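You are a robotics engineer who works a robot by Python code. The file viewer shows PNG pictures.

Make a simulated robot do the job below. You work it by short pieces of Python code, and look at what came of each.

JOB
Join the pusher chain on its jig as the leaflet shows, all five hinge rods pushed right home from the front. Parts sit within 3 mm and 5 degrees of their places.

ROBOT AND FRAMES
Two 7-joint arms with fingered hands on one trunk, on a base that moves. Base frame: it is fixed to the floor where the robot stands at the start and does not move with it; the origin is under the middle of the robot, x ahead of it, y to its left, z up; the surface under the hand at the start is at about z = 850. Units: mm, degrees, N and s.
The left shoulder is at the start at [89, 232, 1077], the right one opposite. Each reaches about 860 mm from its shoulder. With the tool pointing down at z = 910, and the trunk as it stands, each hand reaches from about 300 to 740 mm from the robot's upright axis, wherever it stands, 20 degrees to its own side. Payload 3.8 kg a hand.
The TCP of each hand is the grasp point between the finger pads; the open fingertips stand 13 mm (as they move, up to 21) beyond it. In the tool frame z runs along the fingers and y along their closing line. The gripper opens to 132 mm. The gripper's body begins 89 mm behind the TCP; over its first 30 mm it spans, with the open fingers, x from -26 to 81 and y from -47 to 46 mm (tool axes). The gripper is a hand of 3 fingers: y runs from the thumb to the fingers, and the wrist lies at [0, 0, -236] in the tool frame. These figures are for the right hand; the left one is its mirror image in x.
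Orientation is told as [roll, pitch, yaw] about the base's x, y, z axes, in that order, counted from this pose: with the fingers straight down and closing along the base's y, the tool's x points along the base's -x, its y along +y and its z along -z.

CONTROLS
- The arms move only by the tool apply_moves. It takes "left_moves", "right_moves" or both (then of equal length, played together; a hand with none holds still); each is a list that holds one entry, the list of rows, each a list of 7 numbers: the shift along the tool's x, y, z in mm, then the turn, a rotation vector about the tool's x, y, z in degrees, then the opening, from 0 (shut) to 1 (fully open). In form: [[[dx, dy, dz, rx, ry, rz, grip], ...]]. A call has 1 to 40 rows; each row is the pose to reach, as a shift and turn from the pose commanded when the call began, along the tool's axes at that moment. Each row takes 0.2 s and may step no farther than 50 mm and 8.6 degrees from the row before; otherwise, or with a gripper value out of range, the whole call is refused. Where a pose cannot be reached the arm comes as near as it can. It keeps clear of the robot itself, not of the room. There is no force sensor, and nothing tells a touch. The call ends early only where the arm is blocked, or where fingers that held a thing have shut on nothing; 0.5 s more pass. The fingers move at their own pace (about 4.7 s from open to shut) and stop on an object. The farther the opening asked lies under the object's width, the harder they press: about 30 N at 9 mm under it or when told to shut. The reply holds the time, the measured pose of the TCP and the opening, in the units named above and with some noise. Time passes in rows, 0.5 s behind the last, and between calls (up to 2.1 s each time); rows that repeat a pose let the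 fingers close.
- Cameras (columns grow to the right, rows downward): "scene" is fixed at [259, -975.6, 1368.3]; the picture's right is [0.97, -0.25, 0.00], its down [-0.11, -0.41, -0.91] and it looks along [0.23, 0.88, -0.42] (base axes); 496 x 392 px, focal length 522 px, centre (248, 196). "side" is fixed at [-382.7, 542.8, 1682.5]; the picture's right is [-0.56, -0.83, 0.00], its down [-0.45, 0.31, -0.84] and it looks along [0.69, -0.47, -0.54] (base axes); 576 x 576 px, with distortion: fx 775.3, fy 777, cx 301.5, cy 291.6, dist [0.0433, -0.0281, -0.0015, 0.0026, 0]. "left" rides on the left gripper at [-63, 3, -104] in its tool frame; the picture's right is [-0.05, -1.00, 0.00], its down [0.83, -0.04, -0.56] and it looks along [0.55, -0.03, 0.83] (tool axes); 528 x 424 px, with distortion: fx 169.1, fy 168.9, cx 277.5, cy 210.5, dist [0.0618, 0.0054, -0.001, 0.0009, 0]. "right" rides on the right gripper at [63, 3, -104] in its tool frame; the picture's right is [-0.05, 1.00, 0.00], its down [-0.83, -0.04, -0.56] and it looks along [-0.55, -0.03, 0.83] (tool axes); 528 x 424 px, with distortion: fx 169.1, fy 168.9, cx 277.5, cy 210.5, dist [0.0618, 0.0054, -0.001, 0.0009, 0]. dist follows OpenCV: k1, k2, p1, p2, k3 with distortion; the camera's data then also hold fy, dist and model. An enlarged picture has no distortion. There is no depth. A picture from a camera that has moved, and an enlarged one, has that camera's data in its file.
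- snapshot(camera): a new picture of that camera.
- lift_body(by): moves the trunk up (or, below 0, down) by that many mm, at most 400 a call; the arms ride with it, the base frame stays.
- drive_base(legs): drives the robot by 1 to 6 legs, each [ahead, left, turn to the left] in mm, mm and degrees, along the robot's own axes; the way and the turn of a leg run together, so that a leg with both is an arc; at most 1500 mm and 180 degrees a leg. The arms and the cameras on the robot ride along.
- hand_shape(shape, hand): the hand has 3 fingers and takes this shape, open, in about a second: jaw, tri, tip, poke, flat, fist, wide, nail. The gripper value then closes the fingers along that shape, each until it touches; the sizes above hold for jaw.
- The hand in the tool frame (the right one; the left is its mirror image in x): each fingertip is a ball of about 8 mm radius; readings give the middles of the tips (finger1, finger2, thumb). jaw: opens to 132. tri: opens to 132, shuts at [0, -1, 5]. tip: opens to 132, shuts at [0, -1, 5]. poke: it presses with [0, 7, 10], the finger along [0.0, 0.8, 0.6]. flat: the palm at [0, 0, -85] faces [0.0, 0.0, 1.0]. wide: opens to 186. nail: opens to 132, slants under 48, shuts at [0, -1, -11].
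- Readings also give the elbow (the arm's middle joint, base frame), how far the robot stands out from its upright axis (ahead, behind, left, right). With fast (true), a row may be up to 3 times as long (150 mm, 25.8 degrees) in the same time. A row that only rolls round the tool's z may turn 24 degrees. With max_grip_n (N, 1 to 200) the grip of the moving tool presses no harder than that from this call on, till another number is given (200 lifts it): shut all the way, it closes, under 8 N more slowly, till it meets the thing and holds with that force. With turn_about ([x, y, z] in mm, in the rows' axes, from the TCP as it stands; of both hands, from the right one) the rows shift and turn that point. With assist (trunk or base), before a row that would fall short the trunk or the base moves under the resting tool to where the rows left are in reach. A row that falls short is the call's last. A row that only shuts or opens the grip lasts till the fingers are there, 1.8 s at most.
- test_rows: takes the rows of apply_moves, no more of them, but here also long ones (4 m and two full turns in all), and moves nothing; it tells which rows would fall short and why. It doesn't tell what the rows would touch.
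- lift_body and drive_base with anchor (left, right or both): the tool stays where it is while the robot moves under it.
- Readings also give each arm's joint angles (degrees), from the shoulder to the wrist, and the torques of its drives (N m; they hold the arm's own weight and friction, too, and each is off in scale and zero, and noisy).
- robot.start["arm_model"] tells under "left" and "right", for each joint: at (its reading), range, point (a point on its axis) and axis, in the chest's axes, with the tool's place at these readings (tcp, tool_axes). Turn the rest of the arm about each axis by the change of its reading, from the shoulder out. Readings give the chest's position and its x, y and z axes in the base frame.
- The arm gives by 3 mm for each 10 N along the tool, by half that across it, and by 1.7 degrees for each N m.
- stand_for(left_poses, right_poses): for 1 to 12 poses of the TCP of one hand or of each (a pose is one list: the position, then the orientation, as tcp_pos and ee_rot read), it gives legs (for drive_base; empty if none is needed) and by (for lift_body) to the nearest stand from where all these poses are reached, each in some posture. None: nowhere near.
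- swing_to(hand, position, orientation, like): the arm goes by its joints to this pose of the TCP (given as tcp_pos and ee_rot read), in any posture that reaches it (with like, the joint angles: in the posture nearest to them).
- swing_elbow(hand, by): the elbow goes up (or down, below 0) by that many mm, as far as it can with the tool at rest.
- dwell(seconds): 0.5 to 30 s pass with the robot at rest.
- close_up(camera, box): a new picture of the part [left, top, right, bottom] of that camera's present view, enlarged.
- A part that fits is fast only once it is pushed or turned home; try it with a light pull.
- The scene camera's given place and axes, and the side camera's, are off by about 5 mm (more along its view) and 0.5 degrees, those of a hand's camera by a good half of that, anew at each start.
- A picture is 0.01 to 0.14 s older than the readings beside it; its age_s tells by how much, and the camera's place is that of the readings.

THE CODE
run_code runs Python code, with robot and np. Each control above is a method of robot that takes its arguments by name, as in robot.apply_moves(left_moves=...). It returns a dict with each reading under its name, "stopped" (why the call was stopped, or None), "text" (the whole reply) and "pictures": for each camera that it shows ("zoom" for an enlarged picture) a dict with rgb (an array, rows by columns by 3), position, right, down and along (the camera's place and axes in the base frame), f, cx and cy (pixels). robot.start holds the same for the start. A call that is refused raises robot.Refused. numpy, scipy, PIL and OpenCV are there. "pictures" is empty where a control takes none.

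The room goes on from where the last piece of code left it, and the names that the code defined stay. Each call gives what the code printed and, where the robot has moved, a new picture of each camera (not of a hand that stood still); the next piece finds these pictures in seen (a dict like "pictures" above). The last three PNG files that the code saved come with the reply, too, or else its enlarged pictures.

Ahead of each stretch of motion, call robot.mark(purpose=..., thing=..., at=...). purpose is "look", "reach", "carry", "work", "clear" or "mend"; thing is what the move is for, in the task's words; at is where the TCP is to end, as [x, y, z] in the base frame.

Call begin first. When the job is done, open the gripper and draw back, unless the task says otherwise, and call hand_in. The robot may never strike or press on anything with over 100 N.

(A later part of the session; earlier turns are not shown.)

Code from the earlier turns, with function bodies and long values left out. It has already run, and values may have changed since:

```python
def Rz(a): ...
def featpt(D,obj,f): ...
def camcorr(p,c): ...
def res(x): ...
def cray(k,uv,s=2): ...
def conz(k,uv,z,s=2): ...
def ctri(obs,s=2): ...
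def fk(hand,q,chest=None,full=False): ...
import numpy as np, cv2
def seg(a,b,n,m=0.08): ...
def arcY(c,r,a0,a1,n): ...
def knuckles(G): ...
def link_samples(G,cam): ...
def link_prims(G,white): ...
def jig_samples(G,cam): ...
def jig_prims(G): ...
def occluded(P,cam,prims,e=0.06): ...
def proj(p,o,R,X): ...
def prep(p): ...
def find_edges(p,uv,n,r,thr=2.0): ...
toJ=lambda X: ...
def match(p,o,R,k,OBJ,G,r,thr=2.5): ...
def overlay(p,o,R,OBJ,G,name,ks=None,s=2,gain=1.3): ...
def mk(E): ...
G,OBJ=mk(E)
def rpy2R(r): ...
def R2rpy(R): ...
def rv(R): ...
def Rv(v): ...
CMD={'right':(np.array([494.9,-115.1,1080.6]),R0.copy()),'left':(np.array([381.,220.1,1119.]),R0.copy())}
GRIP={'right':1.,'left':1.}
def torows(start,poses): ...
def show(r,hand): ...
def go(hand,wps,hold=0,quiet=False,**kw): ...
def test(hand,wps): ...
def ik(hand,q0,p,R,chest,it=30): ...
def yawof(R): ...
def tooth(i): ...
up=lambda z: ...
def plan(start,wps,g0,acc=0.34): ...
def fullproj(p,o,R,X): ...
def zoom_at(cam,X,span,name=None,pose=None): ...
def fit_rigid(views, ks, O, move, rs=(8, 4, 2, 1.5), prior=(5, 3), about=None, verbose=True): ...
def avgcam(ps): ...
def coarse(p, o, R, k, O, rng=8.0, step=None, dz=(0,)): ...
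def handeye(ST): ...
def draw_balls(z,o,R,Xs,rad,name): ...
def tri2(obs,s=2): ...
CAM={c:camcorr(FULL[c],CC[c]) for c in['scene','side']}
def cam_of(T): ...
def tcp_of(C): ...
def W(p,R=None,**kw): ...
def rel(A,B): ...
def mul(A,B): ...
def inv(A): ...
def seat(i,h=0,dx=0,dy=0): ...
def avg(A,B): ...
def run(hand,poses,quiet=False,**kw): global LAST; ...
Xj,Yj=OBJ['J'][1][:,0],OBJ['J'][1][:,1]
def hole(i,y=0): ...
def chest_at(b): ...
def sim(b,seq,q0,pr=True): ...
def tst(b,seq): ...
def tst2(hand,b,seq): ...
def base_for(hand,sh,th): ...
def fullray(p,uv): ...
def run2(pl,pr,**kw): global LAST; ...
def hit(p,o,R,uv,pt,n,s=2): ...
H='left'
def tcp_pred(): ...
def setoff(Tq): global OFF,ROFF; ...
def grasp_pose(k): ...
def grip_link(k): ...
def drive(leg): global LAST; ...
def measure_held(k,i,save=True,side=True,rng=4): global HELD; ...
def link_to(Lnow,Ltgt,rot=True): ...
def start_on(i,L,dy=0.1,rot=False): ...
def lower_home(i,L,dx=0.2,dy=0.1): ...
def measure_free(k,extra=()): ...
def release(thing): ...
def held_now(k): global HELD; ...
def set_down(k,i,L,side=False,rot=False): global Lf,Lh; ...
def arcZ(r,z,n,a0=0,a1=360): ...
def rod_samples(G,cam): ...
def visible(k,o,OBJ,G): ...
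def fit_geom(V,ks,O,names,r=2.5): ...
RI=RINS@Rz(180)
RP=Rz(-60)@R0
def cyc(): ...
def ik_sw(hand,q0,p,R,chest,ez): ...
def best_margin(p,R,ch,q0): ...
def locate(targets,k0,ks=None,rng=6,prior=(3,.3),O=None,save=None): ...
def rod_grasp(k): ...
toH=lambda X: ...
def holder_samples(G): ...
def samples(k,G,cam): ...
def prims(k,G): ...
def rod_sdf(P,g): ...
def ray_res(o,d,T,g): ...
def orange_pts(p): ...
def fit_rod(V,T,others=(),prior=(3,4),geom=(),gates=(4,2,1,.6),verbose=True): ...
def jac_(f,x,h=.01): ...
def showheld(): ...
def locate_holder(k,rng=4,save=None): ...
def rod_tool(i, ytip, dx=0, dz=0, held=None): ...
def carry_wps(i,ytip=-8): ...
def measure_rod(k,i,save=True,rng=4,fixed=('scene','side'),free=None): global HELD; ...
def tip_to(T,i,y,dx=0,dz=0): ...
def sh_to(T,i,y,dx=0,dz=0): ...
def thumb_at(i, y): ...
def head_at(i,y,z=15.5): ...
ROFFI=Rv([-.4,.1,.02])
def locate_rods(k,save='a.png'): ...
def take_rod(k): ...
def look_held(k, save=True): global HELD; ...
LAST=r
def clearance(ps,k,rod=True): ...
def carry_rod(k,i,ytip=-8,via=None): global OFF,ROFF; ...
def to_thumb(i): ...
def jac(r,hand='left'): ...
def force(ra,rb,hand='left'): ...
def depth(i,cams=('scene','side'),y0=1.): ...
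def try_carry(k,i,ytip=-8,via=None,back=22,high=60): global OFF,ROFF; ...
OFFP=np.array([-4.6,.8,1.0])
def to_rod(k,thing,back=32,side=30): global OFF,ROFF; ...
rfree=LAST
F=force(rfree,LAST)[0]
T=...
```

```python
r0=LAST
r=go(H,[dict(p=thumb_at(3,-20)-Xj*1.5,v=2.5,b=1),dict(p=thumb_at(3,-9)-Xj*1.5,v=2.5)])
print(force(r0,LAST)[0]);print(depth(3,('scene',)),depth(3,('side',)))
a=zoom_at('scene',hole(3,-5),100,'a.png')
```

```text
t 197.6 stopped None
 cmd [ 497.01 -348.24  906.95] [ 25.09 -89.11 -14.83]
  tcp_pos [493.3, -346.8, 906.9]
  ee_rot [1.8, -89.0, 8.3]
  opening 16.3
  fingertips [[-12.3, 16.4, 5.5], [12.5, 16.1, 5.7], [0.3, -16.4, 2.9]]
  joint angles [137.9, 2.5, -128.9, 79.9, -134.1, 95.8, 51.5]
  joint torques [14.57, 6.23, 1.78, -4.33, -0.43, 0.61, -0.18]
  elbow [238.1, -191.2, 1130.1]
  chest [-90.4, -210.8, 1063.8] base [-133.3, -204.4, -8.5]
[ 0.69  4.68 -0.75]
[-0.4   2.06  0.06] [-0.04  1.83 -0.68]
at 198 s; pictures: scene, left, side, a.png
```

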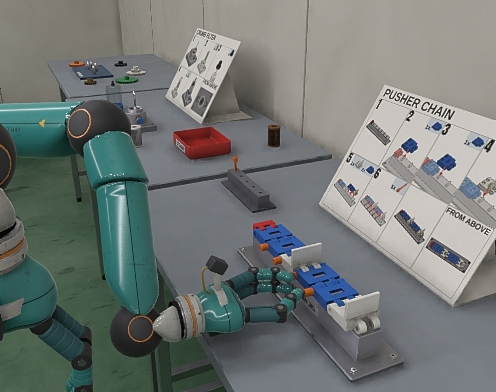

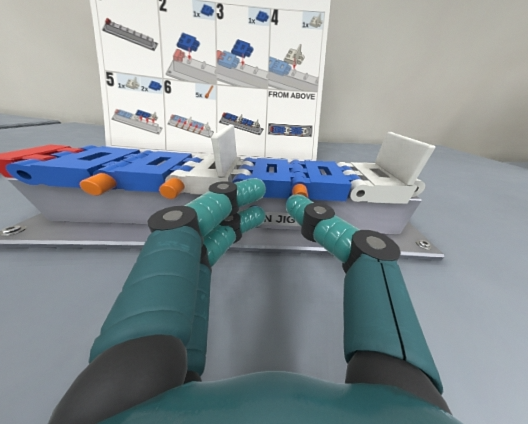

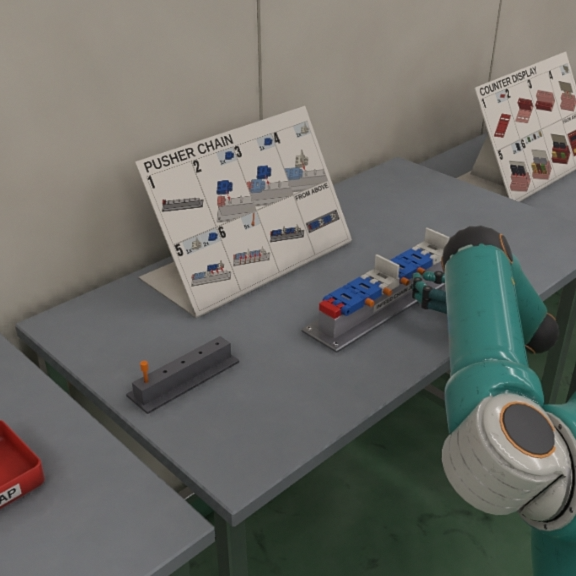

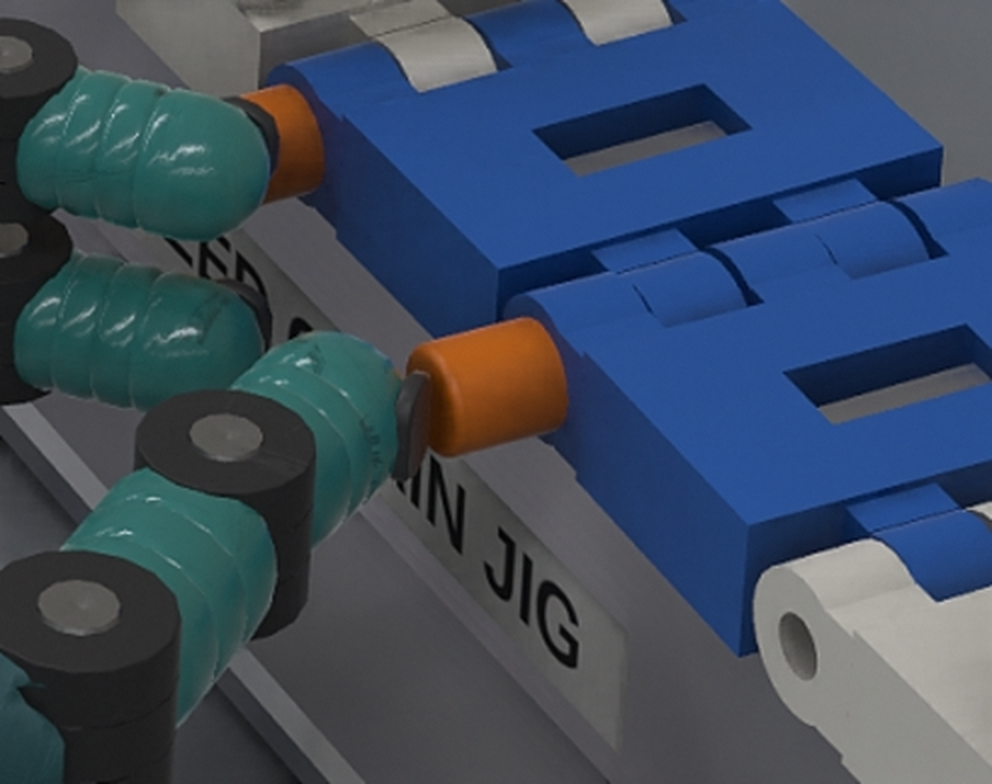

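```python
OBJ['r4']=(hole(3,1.5)-up(.4),RI.copy())
r=to_rod('r5','fifth hinge rod',back=26,side=50)
locate_rods('r5')
for i in range(4): print(i,depth(i,('scene',)))
```

```text
[4, 19, 27, 42, 42, 40, 36, 35, 38, 41, 62, 83, 78, 74, 72, 72, 72, 69, 60, 48, 41]
t 202.8 stopped None
 cmd [537.73 195.28 940.58] [  0.13  -0.07 -60.08]
  tcp_pos [532.8, 194.3, 938.0]
  ee_rot [-0.1, -0.3, -59.8]
  opening 20.6
  fingertips [[-11.7, 19.3, 5.3], [11.5, 19.5, 5.5], [0.5, -20.0, 4.5]]
  joint angles [133.1, 77.8, -115.2, 53.6, -61.6, 86.5, -143.7]
  joint torques [13.42, -0.38, 4.32, -2.55, -0.12, -0.1, -0.08]
  elbow [234.8, 200.9, 1177.2]
  chest [-89.9, -210.7, 1063.7] base [-133.2, -204.4, -8.5]
 fit cam ['H', 'r5'] n 268 med 0.26 dx [-0.    0.17  0.07  0.31  0.21 -0.01] sd [0.04 0.07 0.15 0.13 0.05 0.02]
 OFF [-7.73  1.08 -5.65] [0.32 0.36 0.12] model-reading [-2.8   2.06 -3.06]
rod in tool [-1.97  6.58 24.34]
0 [-0.    0.96 -0.44]
1 [-0.01  1.15 -0.05]
2 [-0.    1.2  -0.54]
3 [-0.2   1.77  0.08]
at 203 s; pictures: scene, left, side, a.png
```

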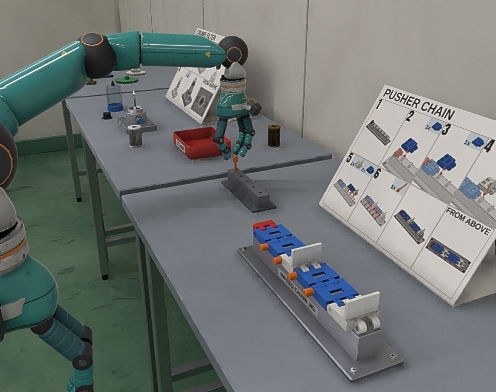

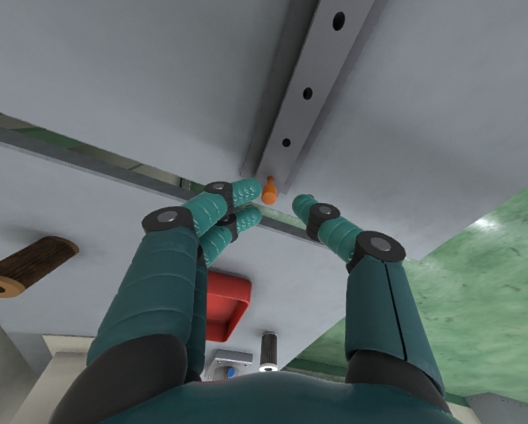

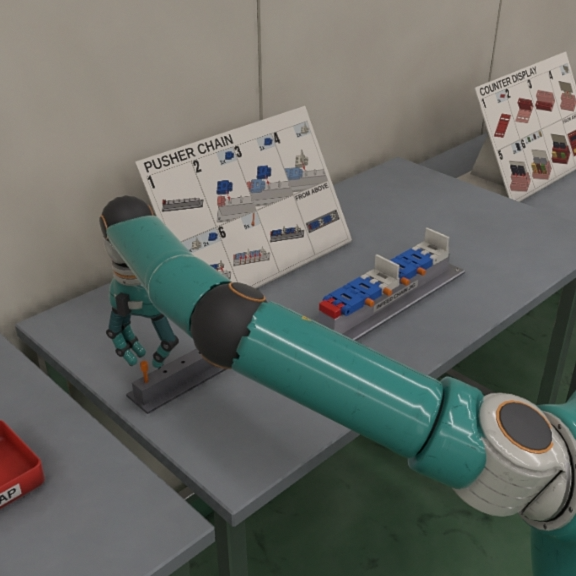

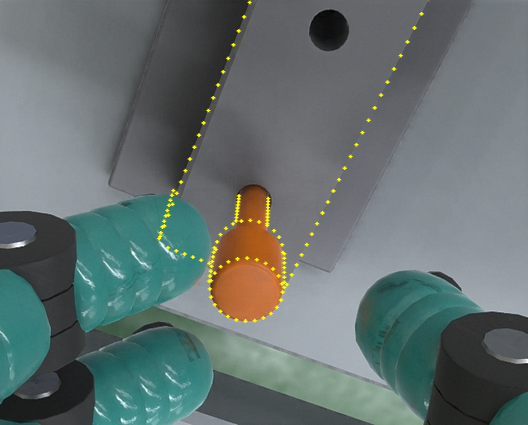

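```python
OFF=np.array(LAST['left_tcp_pos'])+[-2.3,0,1.5]-CMD[H][0];ROFF=Rv([-.42,-.1,.3])
Tp=tcp_pred();o,R=cam_of(Tp);print('from reading',rel(Tp,OBJ['r5'])[0])
V=[(zoom_at(H,OBJ['r5'][0]-up(5),80,pose=(o,R)),o,R),(zoom_at('scene',OBJ['r5'][0],130),*CAM['scene']),(zoom_at('side',OBJ['r5'][0],170),*CAM['side'])]
Tf=fit_rod(V[1:],OBJ['r5'],prior=(3,.5));print('rod fixed',Tf[0],'stored',OBJ['r5'][0])
Th=fit_rod(V[:1],Tf,prior=(3,.1));print('hand only',rel(Tp,Th)[0])
overlay(*V[0],{**OBJ,'r5':Th},G,'a.png',['r5'],s=2);overlay(*V[1],{**OBJ,'r5':Tf},G,'b.png',['r5'],s=2);overlay(*V[2],{**OBJ,'r5':Tf},G,'c.png',['r5'],s=1)
```

```text
from reading [ 0.44  7.16 28.92]
 rodfit n [109, 85] med 0.061 dx [-0.13  0.01  0.25  0.14  0.29] sd [0.02 0.03 0.03 0.11 0.08]
rod fixed [536.72 198.09 910.34] stored [536.59 198.08 910.58]
 rodfit n [118] med 0.024 dx [ 1.05  0.69  0.52 -0.01 -0.02] sd [0.06 0.12 0.22 0.09 0.07]
hand only [ 1.52  6.71 29.67]
at 203 s; pictures: a.png, b.png, c.png
```

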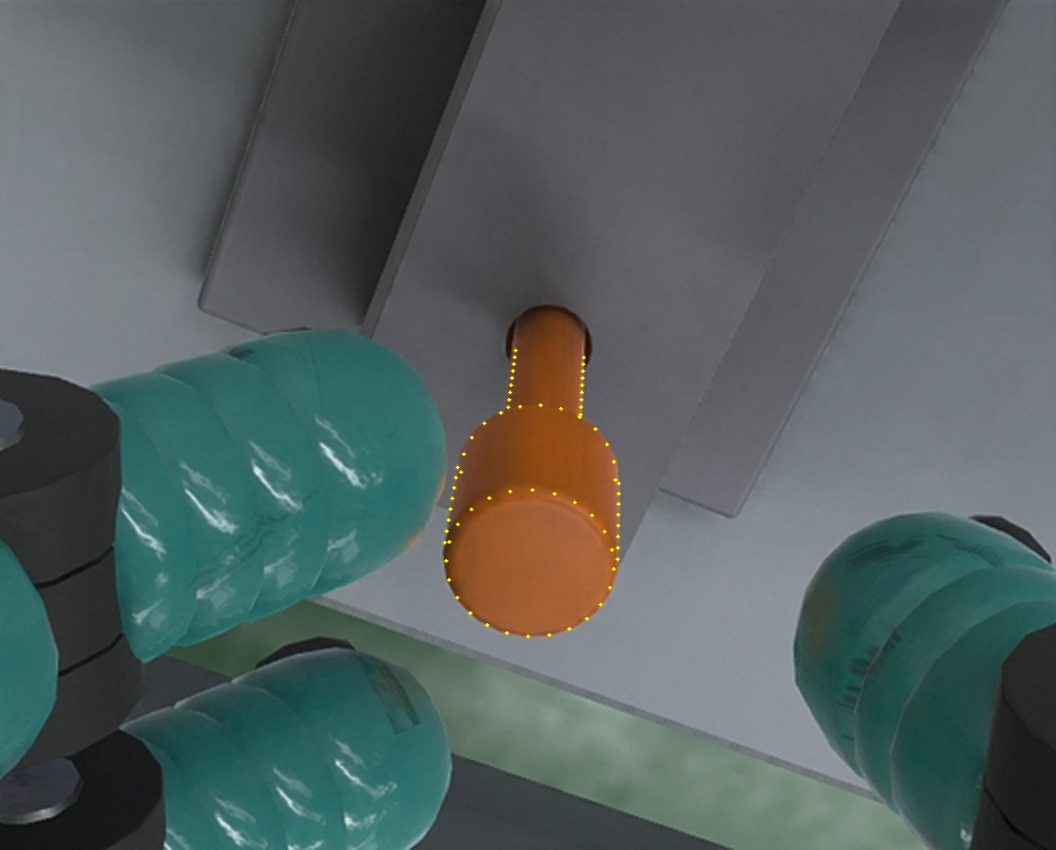

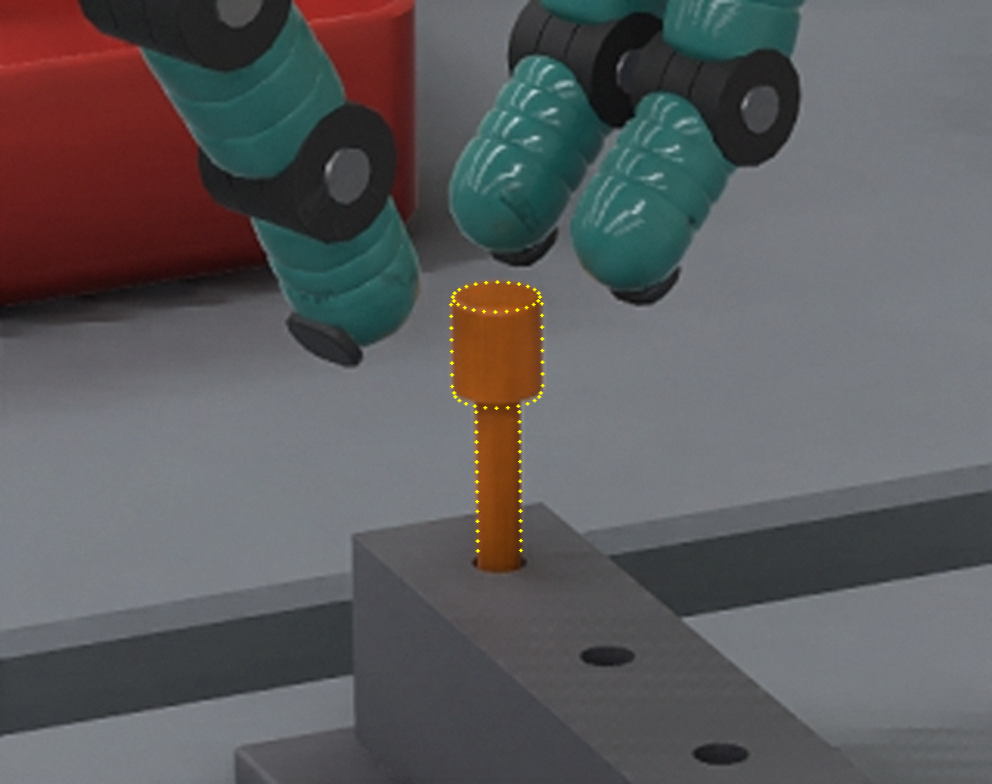

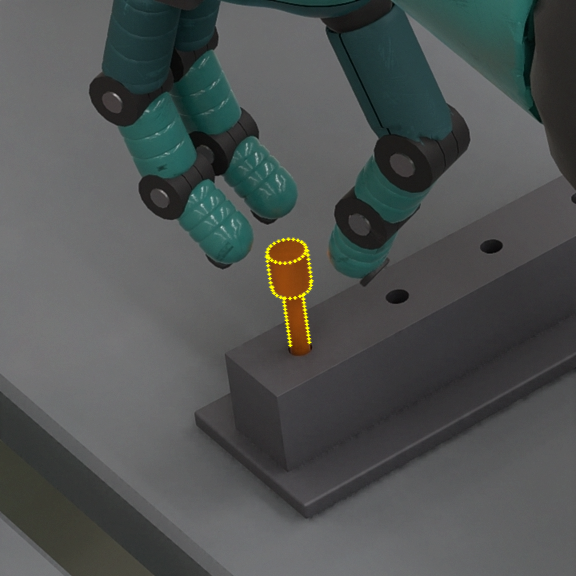

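```python
Tp=tcp_pred();OFF=OFF+(OBJ['r5'][0]-(Tp[0]+Tp[1]@np.array([1.25,6.7,29.2])));print(OFF)
OFF=.75*OFF+.25*OFFP
gp=rod_grasp('r5')
r=go(H,[W(gp+up(8),RP,v=8,b=3),W(gp+up(1.5),v=5)])
def rod_in_hand(k):
    global OFF
    OFF=np.array(LAST['left_tcp_pos'])+[-2.3,0,1.5]-CMD[H][0]
    Tp=tcp_pred();o,R=cam_of(Tp);a=rel(Tp,OBJ[k])[0]
    V=[(zoom_at(H,OBJ[k][0]-up(5),80,pose=(o,R)),o,R)]
    Th=fit_rod(V,OBJ[k],prior=(3,.1));b=rel(Tp,Th)[0];print('reading',a,'hand',b)
    overlay(*V[0],{**OBJ,k:Th},G,'a.png',[k],s=1);return a,b
a_,b_=rod_in_hand('r5');z=zoom_at('scene',OBJ['r5'][0],130,'b.png')
```

```text
[-6.42 -1.44 -0.79]
t 203.9 stopped None
 cmd [539.09 196.95 927.42] [  0.12   0.41 -60.3 ]
  tcp_pos [533.6, 196.2, 926.2]
  ee_rot [0.3, 0.1, -59.9]
  opening 20.6
  fingertips [[-11.7, 19.3, 5.3], [11.5, 19.5, 5.5], [0.5, -20.0, 4.5]]
  joint angles [131.7, 77.8, -115.2, 54.2, -61.9, 84.9, -143.5]
  joint torques [12.88, -0.45, 4.26, -2.6, -0.12, -0.23, -0.09]
  elbow [236.7, 203.1, 1173.5]
  chest [-89.9, -210.8, 1063.7] base [-133.2, -204.4, -8.5]
 rodfit n [115] med 0.033 dx [ 1.69  0.39 -0.12  0.02  0.34] sd [0.06 0.11 0.2  0.1  0.1 ]
reading [-1.02  5.52 17.12] hand [ 0.16  4.25 17.01]
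at 204 s; pictures: scene, left, side, a.png, b.png
```

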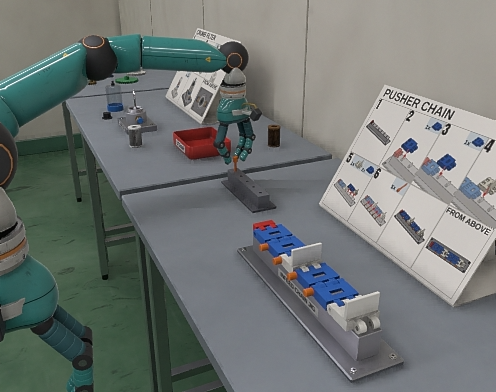

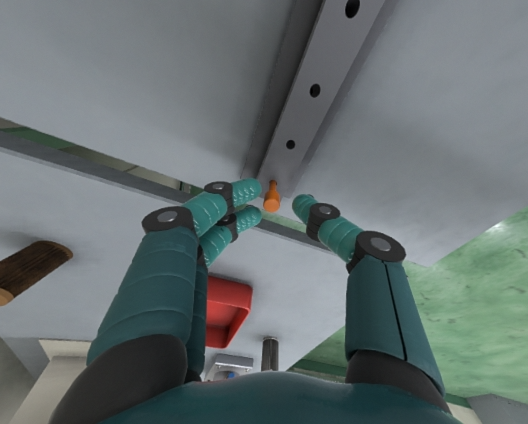

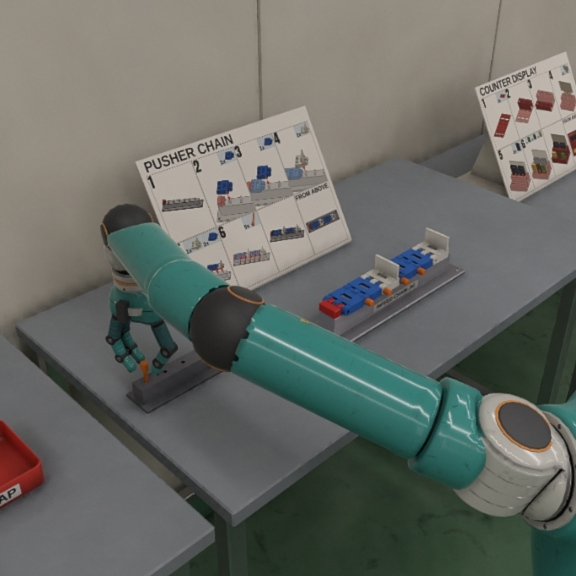

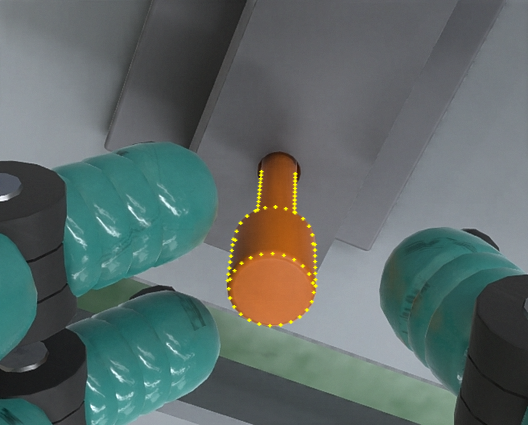

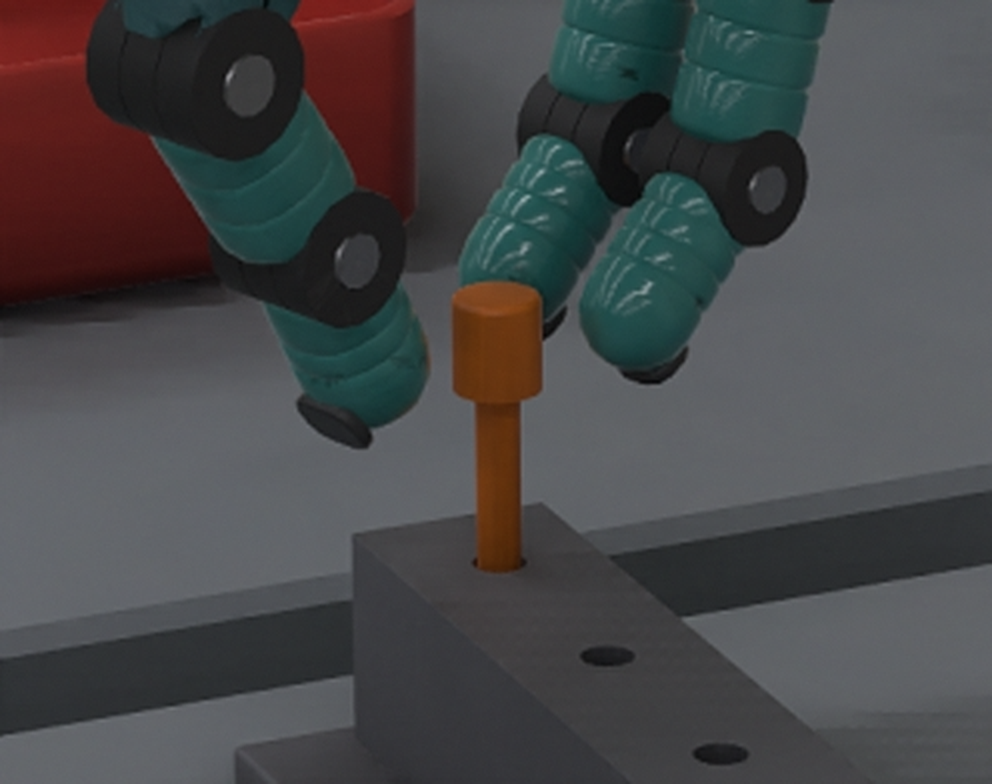

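```python
Tp=tcp_pred();OFF=OFF+(OBJ['r5'][0]-(Tp[0]+Tp[1]@b_))
pg=CMD[H][0]-up(2.2);Rc=CMD[H][1]
r=run(H,[(pg,Rc,GRIP[H]),(pg,Rc,1/132),(pg,Rc,1/132)],max_grip_n=4)
Tp=tcp_pred();o,R=cam_of(Tp)
Th=fit_rod([(zoom_at(H,OBJ['r5'][0]-up(5),80,pose=(o,R)),o,R)],OBJ['r5'],prior=([.1,2,2],.1));h_=rel(Tp,Th)[0];print(h_)
if 13<h_[2]<16.2:
    robot.mark(purpose='carry',thing='fifth hinge rod',at=hole(4,-77).tolist())
    r=go(H,[dict(p=CMD[H][0]+up(44),v=8)])
    Tf=look_held('r5')
    OFFI=np.array([-3.4,0.,0.8])
    for via in (70,110,150): try_carry('r5',4,via=via,back=40,high=64)
```

```text
t 205.4 stopped None
 cmd [539.09 196.95 925.22] [  0.12   0.41 -60.3 ]
  tcp_pos [534.2, 197.0, 922.6]
  ee_rot [0.3, 0.1, -59.9]
  opening 1.3
  fingertips [[-12.1, 11.8, 4.7], [11.6, 7.2, 5.3], [-0.3, -8.9, 3.7]]
  joint angles [131.4, 77.8, -115.2, 54.1, -61.9, 84.7, -143.7]
  joint torques [12.52, 0.03, 4.84, -2.69, -0.04, -0.12, -0.09]
  elbow [237.9, 201.5, 1173.8]
  chest [-89.9, -210.7, 1063.7] base [-133.3, -204.4, -8.5]
 rodfit n [83] med 0.038 dx [-0.69  0.07 -0.56  0.03  3.24] sd [0.11 0.18 0.3  0.11 0.1 ]
[-0.12  4.88 14.24]
t 207.1 stopped None
 cmd [539.09 196.95 969.22] [  0.12   0.41 -60.3 ]
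  tcp_pos [537.5, 197.3, 968.2]
  ee_rot [0.0, 0.3, -59.9]
  opening 1.4
  fingertips [[-12.1, 11.8, 4.7], [11.6, 7.2, 5.3], [-0.3, -8.9, 3.7]]
  joint angles [134.5, 75.8, -113.7, 47.9, -62.6, 91.5, -146.1]
  joint torques [13.28, -0.24, 4.35, -2.3, -0.06, -0.02, -0.07]
  elbow [239.7, 193.1, 1183.9]
  chest [-89.9, -210.8, 1063.7] base [-133.2, -204.4, -8.5]
 rodfit n [151, 101] med 0.038 dx [ 0.02  3.   -0.61  2.79 -0.01] sd [0.03 0.03 0.04 0.05 0.05]
rod [539.3  199.48 955.8 ] tip [537.01 198.14 901.26]
 rodfit n [131] med 0.042 dx [-0.    0.53  0.54  0.03 -0.62] sd [0.03 0.02 0.06 0.04 0.06]
 held [-0.    4.81 14.77] tilt [-0.64 -2.81] tip [-0.61  2.12 69.3 ]
70 40 64 23 [12, 12, 13, 15, 21, 30, 54, 52, 22, 15, 17, 23, 30, 34, 33, 38, 44, 30, 18, 13, 7, 5] every row is in reach
left fingertips at the last pose, as now bent (base frame): [[459.0, -418.0, 920.0], [460.0, -422.0, 896.0], [462.0, -438.0, 908.0]]
110 40 64 24 [12, 12, 13, 16, 22, 31, 50, 66, 37, 19, 19, 25, 32, 42, 44, 39, 36, 35, 23, 12, 10, 7, 5] every row is in reach
left fingertips at the last pose, as now bent (base frame): [[459.0, -418.0, 920.0], [460.0, -422.0, 896.0], [462.0, -438.0, 908.0]]
150 40 64 26 [12, 12, 13, 16, 22, 30, 41, 64, 63, 39, 26, 26, 31, 40, 49, 53, 44, 33, 29, 26, 17, 7, 7, 6, 5] every row is in reach
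left fingertips at the last pose, as now bent (base frame): [[459.0, -418.0, 920.0], [460.0, -422.0, 896.0], [462.0, -438.0, 908.0]]
at 207 s; pictures: scene, left, side, a.png, b.png, c.png
```

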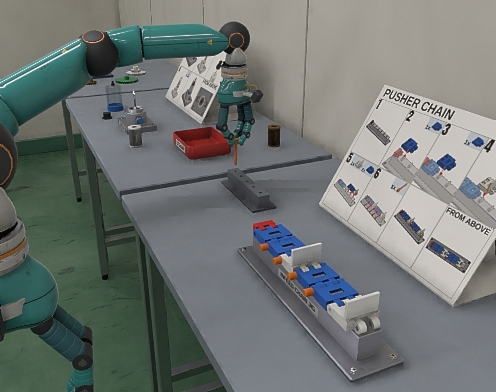

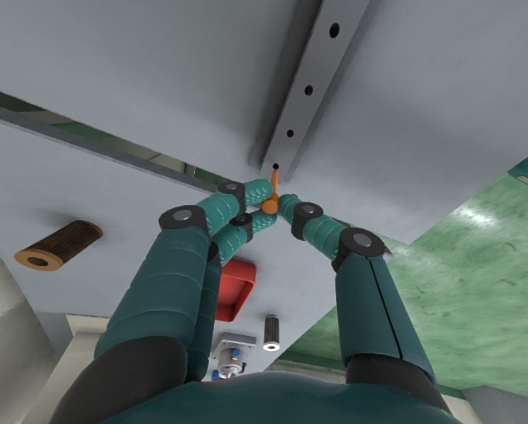

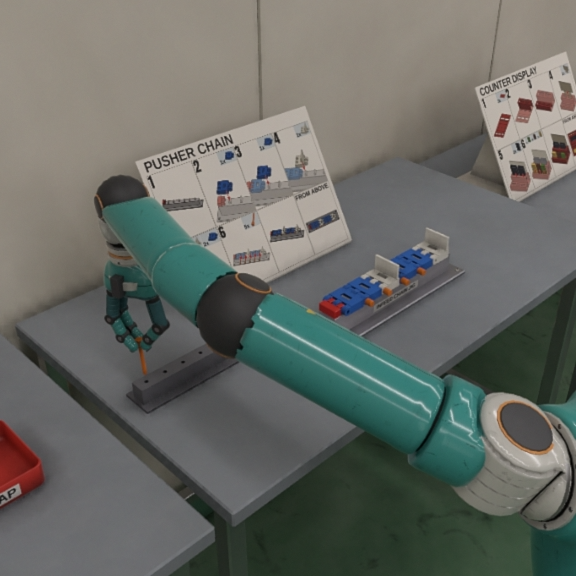

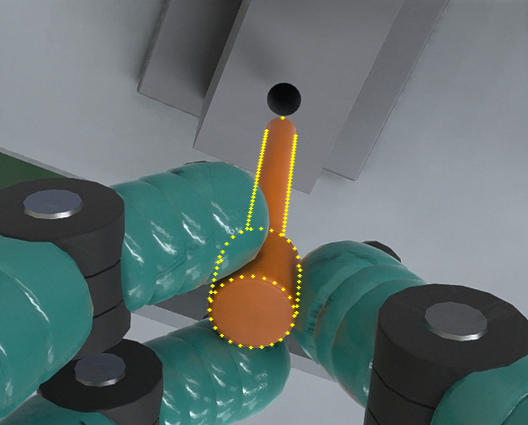

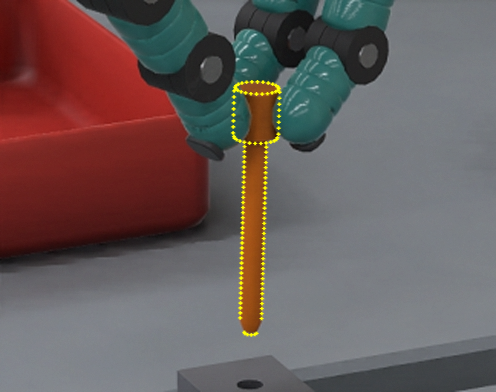

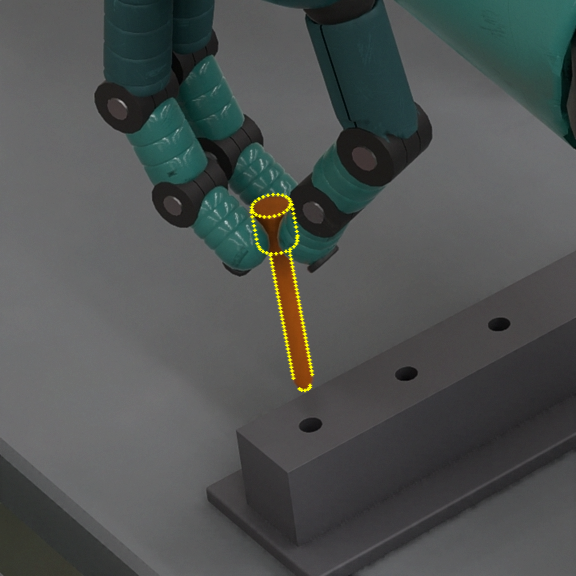

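```python
ps=try_carry('r5',4,via=85,back=40,high=68)
OFF,ROFF=OFFI.copy(),ROFFI
r=run(H,ps)
T=measure_rod('r5',4)
```

```text
85 40 68 23 [12, 12, 14, 17, 23, 33, 57, 52, 24, 19, 22, 29, 36, 41, 40, 40, 42, 29, 17, 13, 7, 5] every row is in reach
left fingertips at the last pose, as now bent (base frame): [[459.0, -418.0, 920.0], [460.0, -422.0, 896.0], [462.0, -438.0, 908.0]]
t 212.2 stopped None
 cmd [ 456.97 -430.87  907.95] [ 40.46 -89.41 -27.73]
  tcp_pos [454.8, -430.9, 909.7]
  ee_rot [26.7, -89.5, -13.8]
  opening 1.0
  fingertips [[-12.1, 11.8, 4.7], [11.6, 7.2, 5.3], [-0.3, -8.9, 3.7]]
  joint angles [134.6, -12.4, -125.4, 56.7, -129.4, 96.8, 39.8]
  joint torques [14.24, 5.18, 2.09, -4.14, -0.63, 0.54, -0.07]
  elbow [186.1, -243.4, 1083.7]
  chest [-89.5, -211.2, 1063.1] base [-133.2, -204.4, -8.5]
 fit cam ['B1', 'B2', 'W2', 'B3', 'B4', 'W1'] n 663 med 0.32 dx [-0.05 -0.02  0.03 -0.    0.04  0.02] sd [0.06 0.01 0.02 0.01 0.02 0.02]
 OFF [-3.73 -0.07  2.64] [-0.25 -0.13  0.22] model-reading [-1.55 -0.04  0.89]
 rodfit n [131, 133, 93] med 0.089 dx [-1.04 -0.21 -1.65  0.15  0.78] sd [0.03 0.02 0.04 0.03 0.05]
 held [-1.02  4.68 13.1 ] tilt [ 0.14 -2.96] tip [-0.89  1.85 67.63]
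TIP [  0.12 -10.01   2.44] SHOULDER [  0.18 -64.61   2.94] tilt x,z deg [-0.06 -0.53]
at 212 s; pictures: scene, left, side, a.png, b.png, c.png
```

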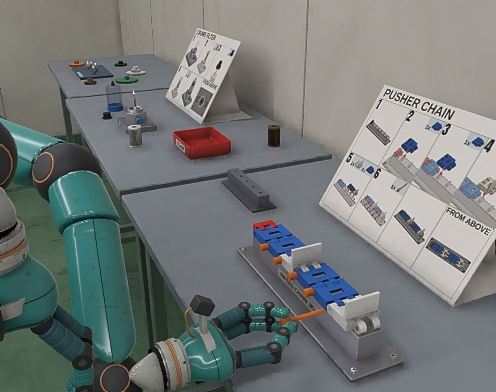

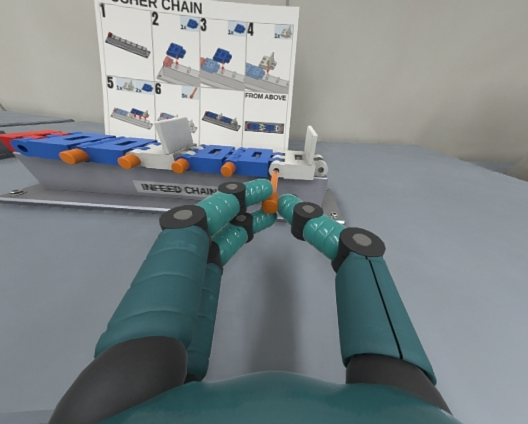

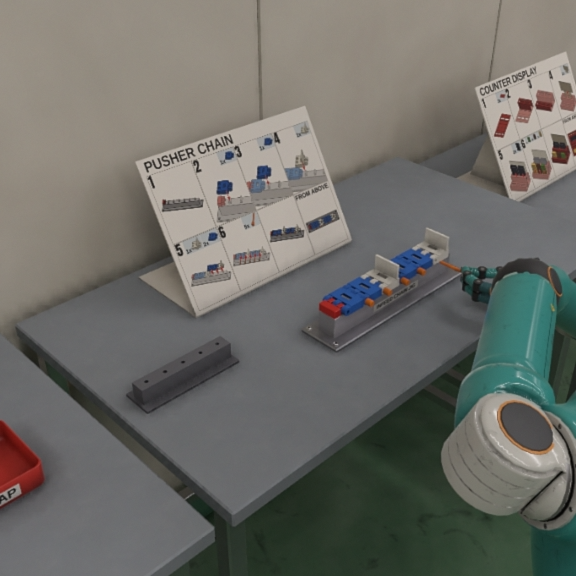

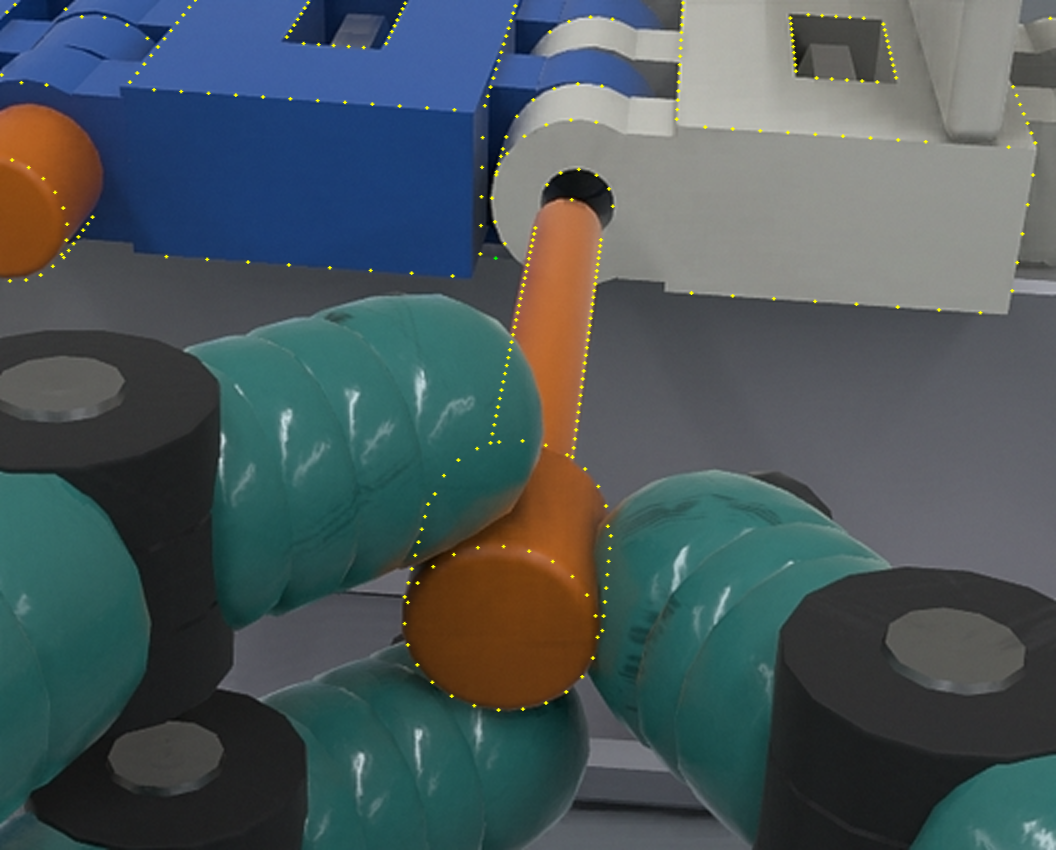

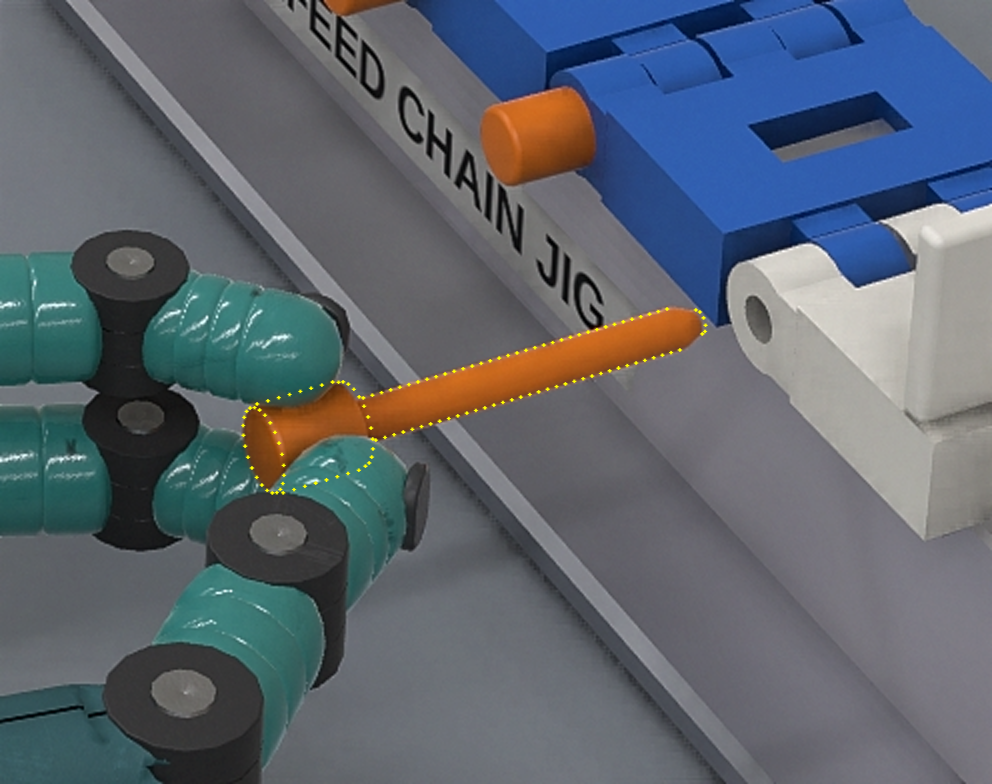

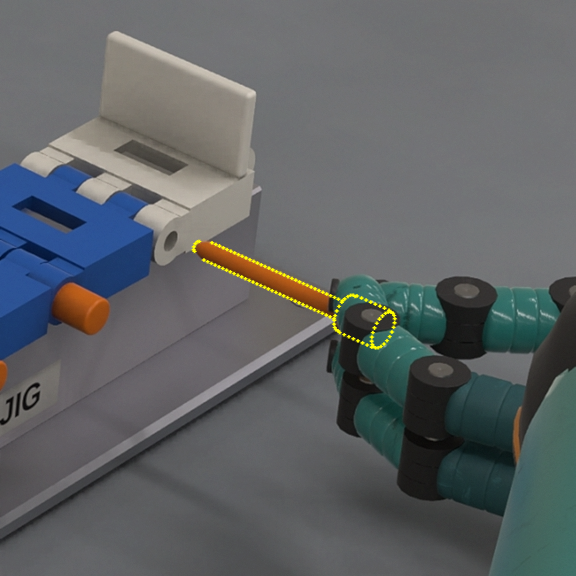

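```python
robot.mark(purpose='work',thing='fifth hinge rod',at=hole(4,-16).tolist())
r=go(H,[dict(p=tip_to(T,4,-2.5,0,.4),v=3)])
T=measure_rod('r5',4,rng=3,save=False);rfree=LAST
tip=OBJ['J'][1].T@(T[0]+T[1][:,2]*G['ls']-hole(4))
if np.hypot(tip[0],tip[2])<1.2:
    r=go(H,[dict(p=tip_to(T,4,max(tip[1]+1,-1),0,0),v=2.5,b=.5),dict(p=tip_to(T,4,7,0,0),v=2.5)])
    T=measure_rod('r5',4,rng=3);print(force(rfree,LAST)[0])
```

```text
t 213.1 stopped None
 cmd [ 464.35 -429.46  905.91] [ 40.46 -89.41 -27.73]
  tcp_pos [462.4, -429.3, 906.0]
  ee_rot [22.9, -89.5, -9.9]
  opening 1.0
  fingertips [[-12.1, 11.8, 4.7], [11.6, 7.2, 5.3], [-0.3, -8.9, 3.7]]
  joint angles [133.8, -12.2, -126.0, 55.7, -129.9, 95.8, 39.7]
  joint torques [14.16, 5.02, 2.18, -3.88, -0.59, 0.54, -0.16]
  elbow [191.3, -240.7, 1081.3]
  chest [-89.5, -211.2, 1063.1] base [-133.3, -204.4, -8.5]
 fit cam ['B1', 'B2', 'W2', 'B3', 'B4', 'W1'] n 660 med 0.34 dx [-0.04 -0.03  0.03  0.    0.04  0.03] sd [0.06 0.01 0.02 0.01 0.02 0.02]
 OFF [-4.07  0.36  1.15] [-0.31 -0.1   0.14] model-reading [-2.12  0.2   1.06]
 rodfit n [133, 135, 94] med 0.109 dx [-0.16  0.01 -0.32 -0.08  0.1 ] sd [0.03 0.03 0.04 0.04 0.04]
 held [-1.19  4.7  12.78] tilt [ 0.24 -2.88] tip [-0.96  1.96 67.31]
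TIP [-0.46 -3.07 -1.07] SHOULDER [ -0.41 -57.66  -0.43] tilt x,z deg [-0.05 -0.66]
t 214.4 stopped None
 cmd [ 474.35 -428.18  906.98] [ 40.46 -89.41 -27.73]
  tcp_pos [474.7, -426.1, 908.0]
  ee_rot [24.5, -89.6, -11.5]
  opening 1.0
  fingertips [[-12.1, 11.8, 4.7], [11.6, 7.2, 5.3], [-0.3, -8.9, 3.7]]
  joint angles [133.2, -11.7, -126.6, 54.2, -130.4, 94.3, 38.8]
  joint torques [14.29, 4.96, 2.09, -4.17, -0.61, 0.56, -0.19]
  elbow [193.7, -238.7, 1079.5]
  chest [-89.5, -211.2, 1063.1] base [-133.2, -204.4, -8.5]
 fit cam ['B1', 'B2', 'W2', 'B3', 'B4', 'W1'] n 652 med 0.35 dx [-0.01 -0.01  0.01  0.    0.03  0.02] sd [0.05 0.01 0.02 0.01 0.02 0.02]
 OFF [-2.27  0.84  1.65] [-0.27 -0.14  0.2 ] model-reading [-2.62 -1.23  0.63]
 rodfit n [121, 113, 75] med 0.113 dx [ 0.16 -0.01  0.21  0.35  0.28] sd [0.04 0.03 0.06 0.05 0.07]
 held [-1.03  4.69 12.99] tilt [ 0.52 -3.22] tip [-0.54  1.61 67.51]
TIP [0.09 9.06 0.14] SHOULDER [ -0.13 -45.54   0.99] tilt x,z deg [ 0.23 -0.89]
[0.23 0.13 0.24]
at 214 s; pictures: scene, left, side, a.png, b.png, c.png
```

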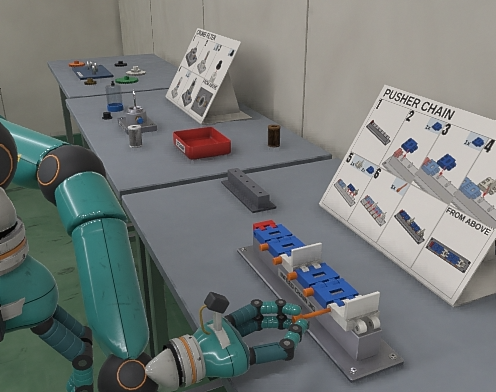

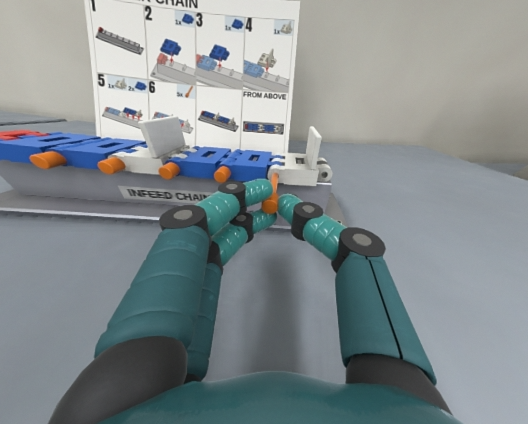

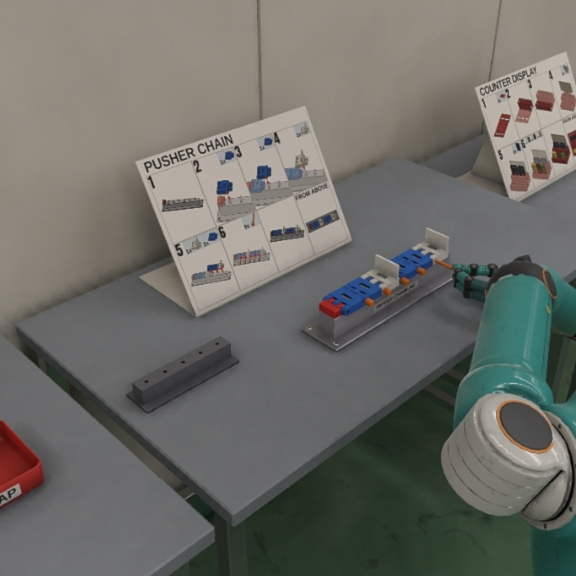

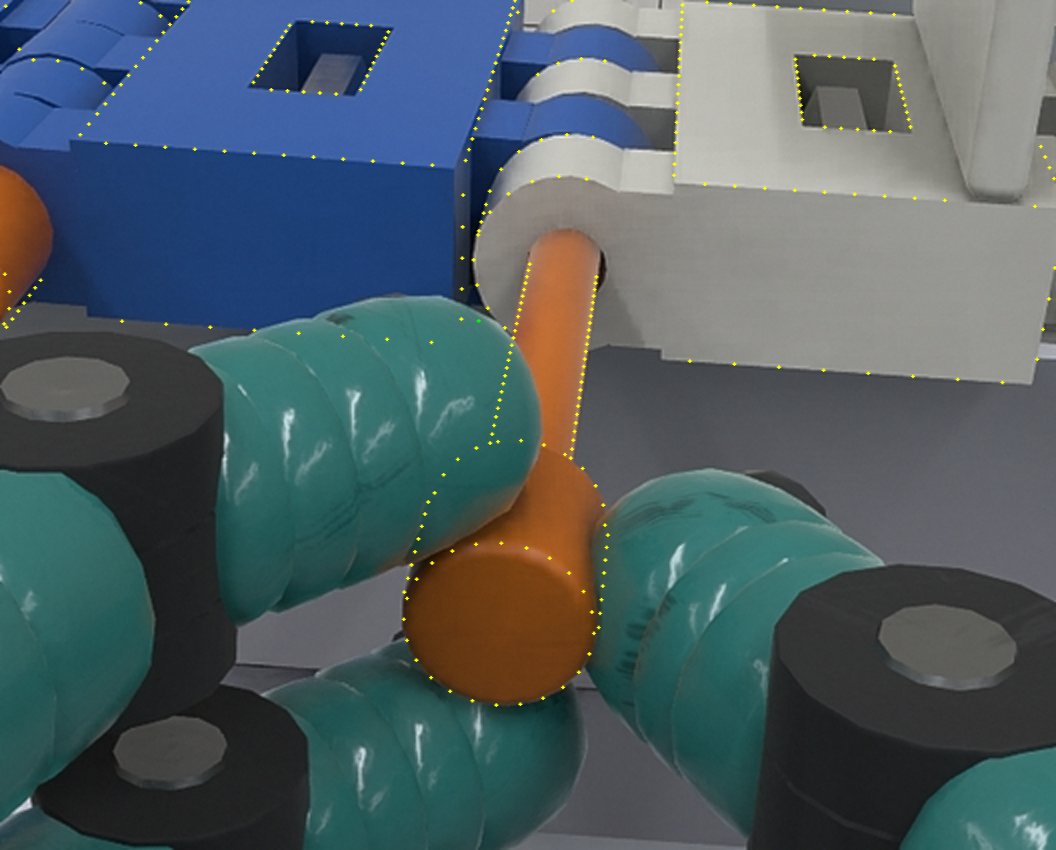

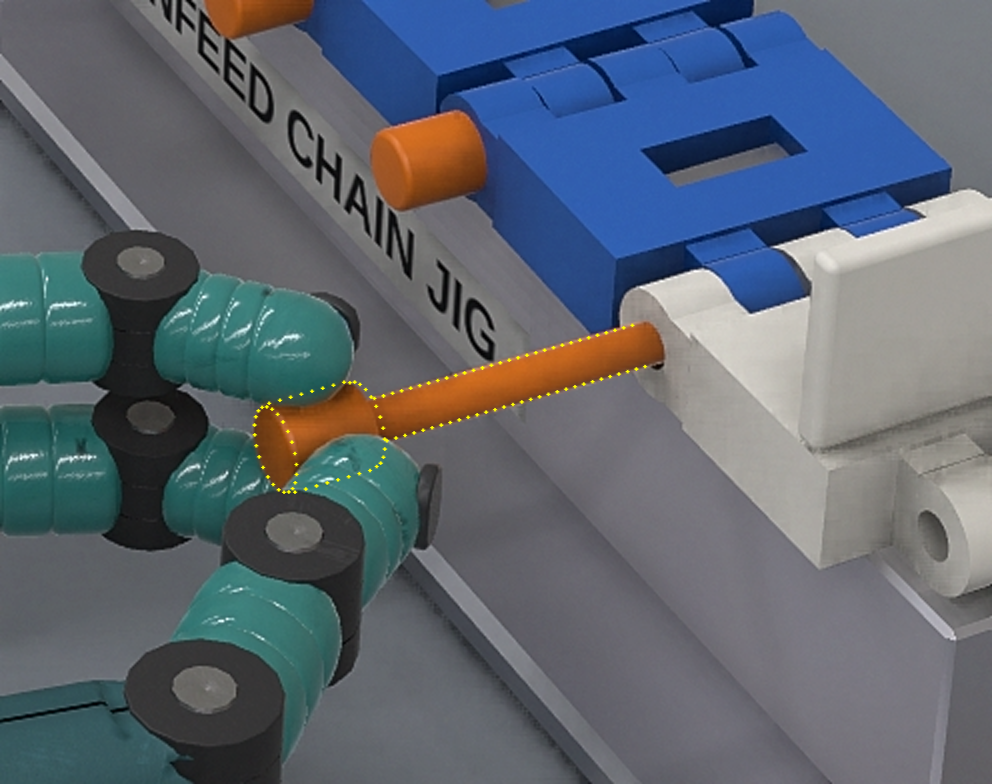

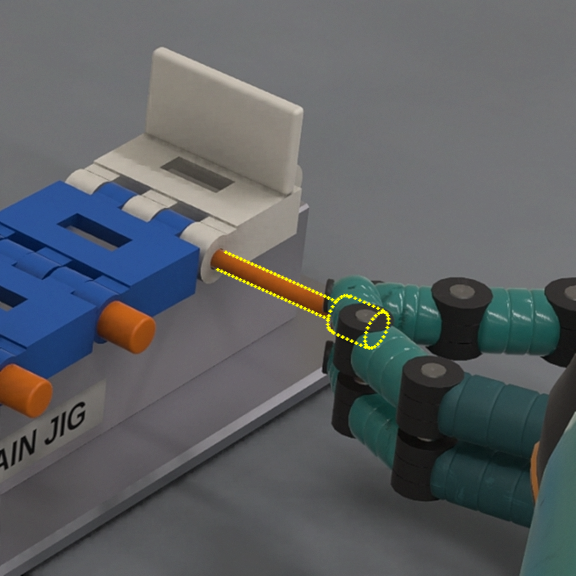

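```python
r=go(H,[dict(p=sh_to(T,4,-40,-.2,.1),v=3,b=2),dict(p=sh_to(T,4,-22,-.3,-.1),v=4)])
T=measure_rod('r5',4,rng=3);print(force(rfree,LAST)[0])
```

```text
t 216.1 stopped None
 cmd [ 497.5  -423.95  905.89] [ 40.46 -89.41 -27.73]
  tcp_pos [496.7, -422.3, 906.1]
  ee_rot [24.0, -89.7, -11.0]
  opening 1.0
  fingertips [[-12.1, 11.8, 4.7], [11.6, 7.2, 5.3], [-0.3, -8.9, 3.7]]
  joint angles [131.5, -11.0, -127.9, 50.8, -131.4, 91.3, 37.4]
  joint torques [14.64, 5.04, 1.98, -4.12, -0.57, 0.48, -0.09]
  elbow [197.5, -236.4, 1070.2]
  chest [-89.5, -211.2, 1063.1] base [-133.3, -204.4, -8.5]
 fit cam ['B1', 'B2', 'W2', 'B3', 'B4', 'W1'] n 652 med 0.39 dx [-0.04 -0.01  0.02 -0.01  0.03  0.03] sd [0.05 0.02 0.02 0.01 0.02 0.03]
 OFF [-3.49  0.97  1.53] [-0.29 -0.14  0.29] model-reading [-2.69 -0.68  1.32]
 rodfit n [65, 69, 32] med 0.077 dx [ 0.3  -0.04 -0.38  0.85 -1.34] sd [0.05 0.03 0.05 0.09 0.18]
 held [-0.74  4.67 12.61] tilt [-0.82 -4.08] tip [-1.52  0.78 67.07]
TIP [ 0.34 31.02 -0.09] SHOULDER [ -0.61 -23.57  -0.51] tilt x,z deg [1.   0.44]
[0.41 0.22 0.57]
at 216 s; pictures: scene, left, side, a.png, b.png, c.png
```

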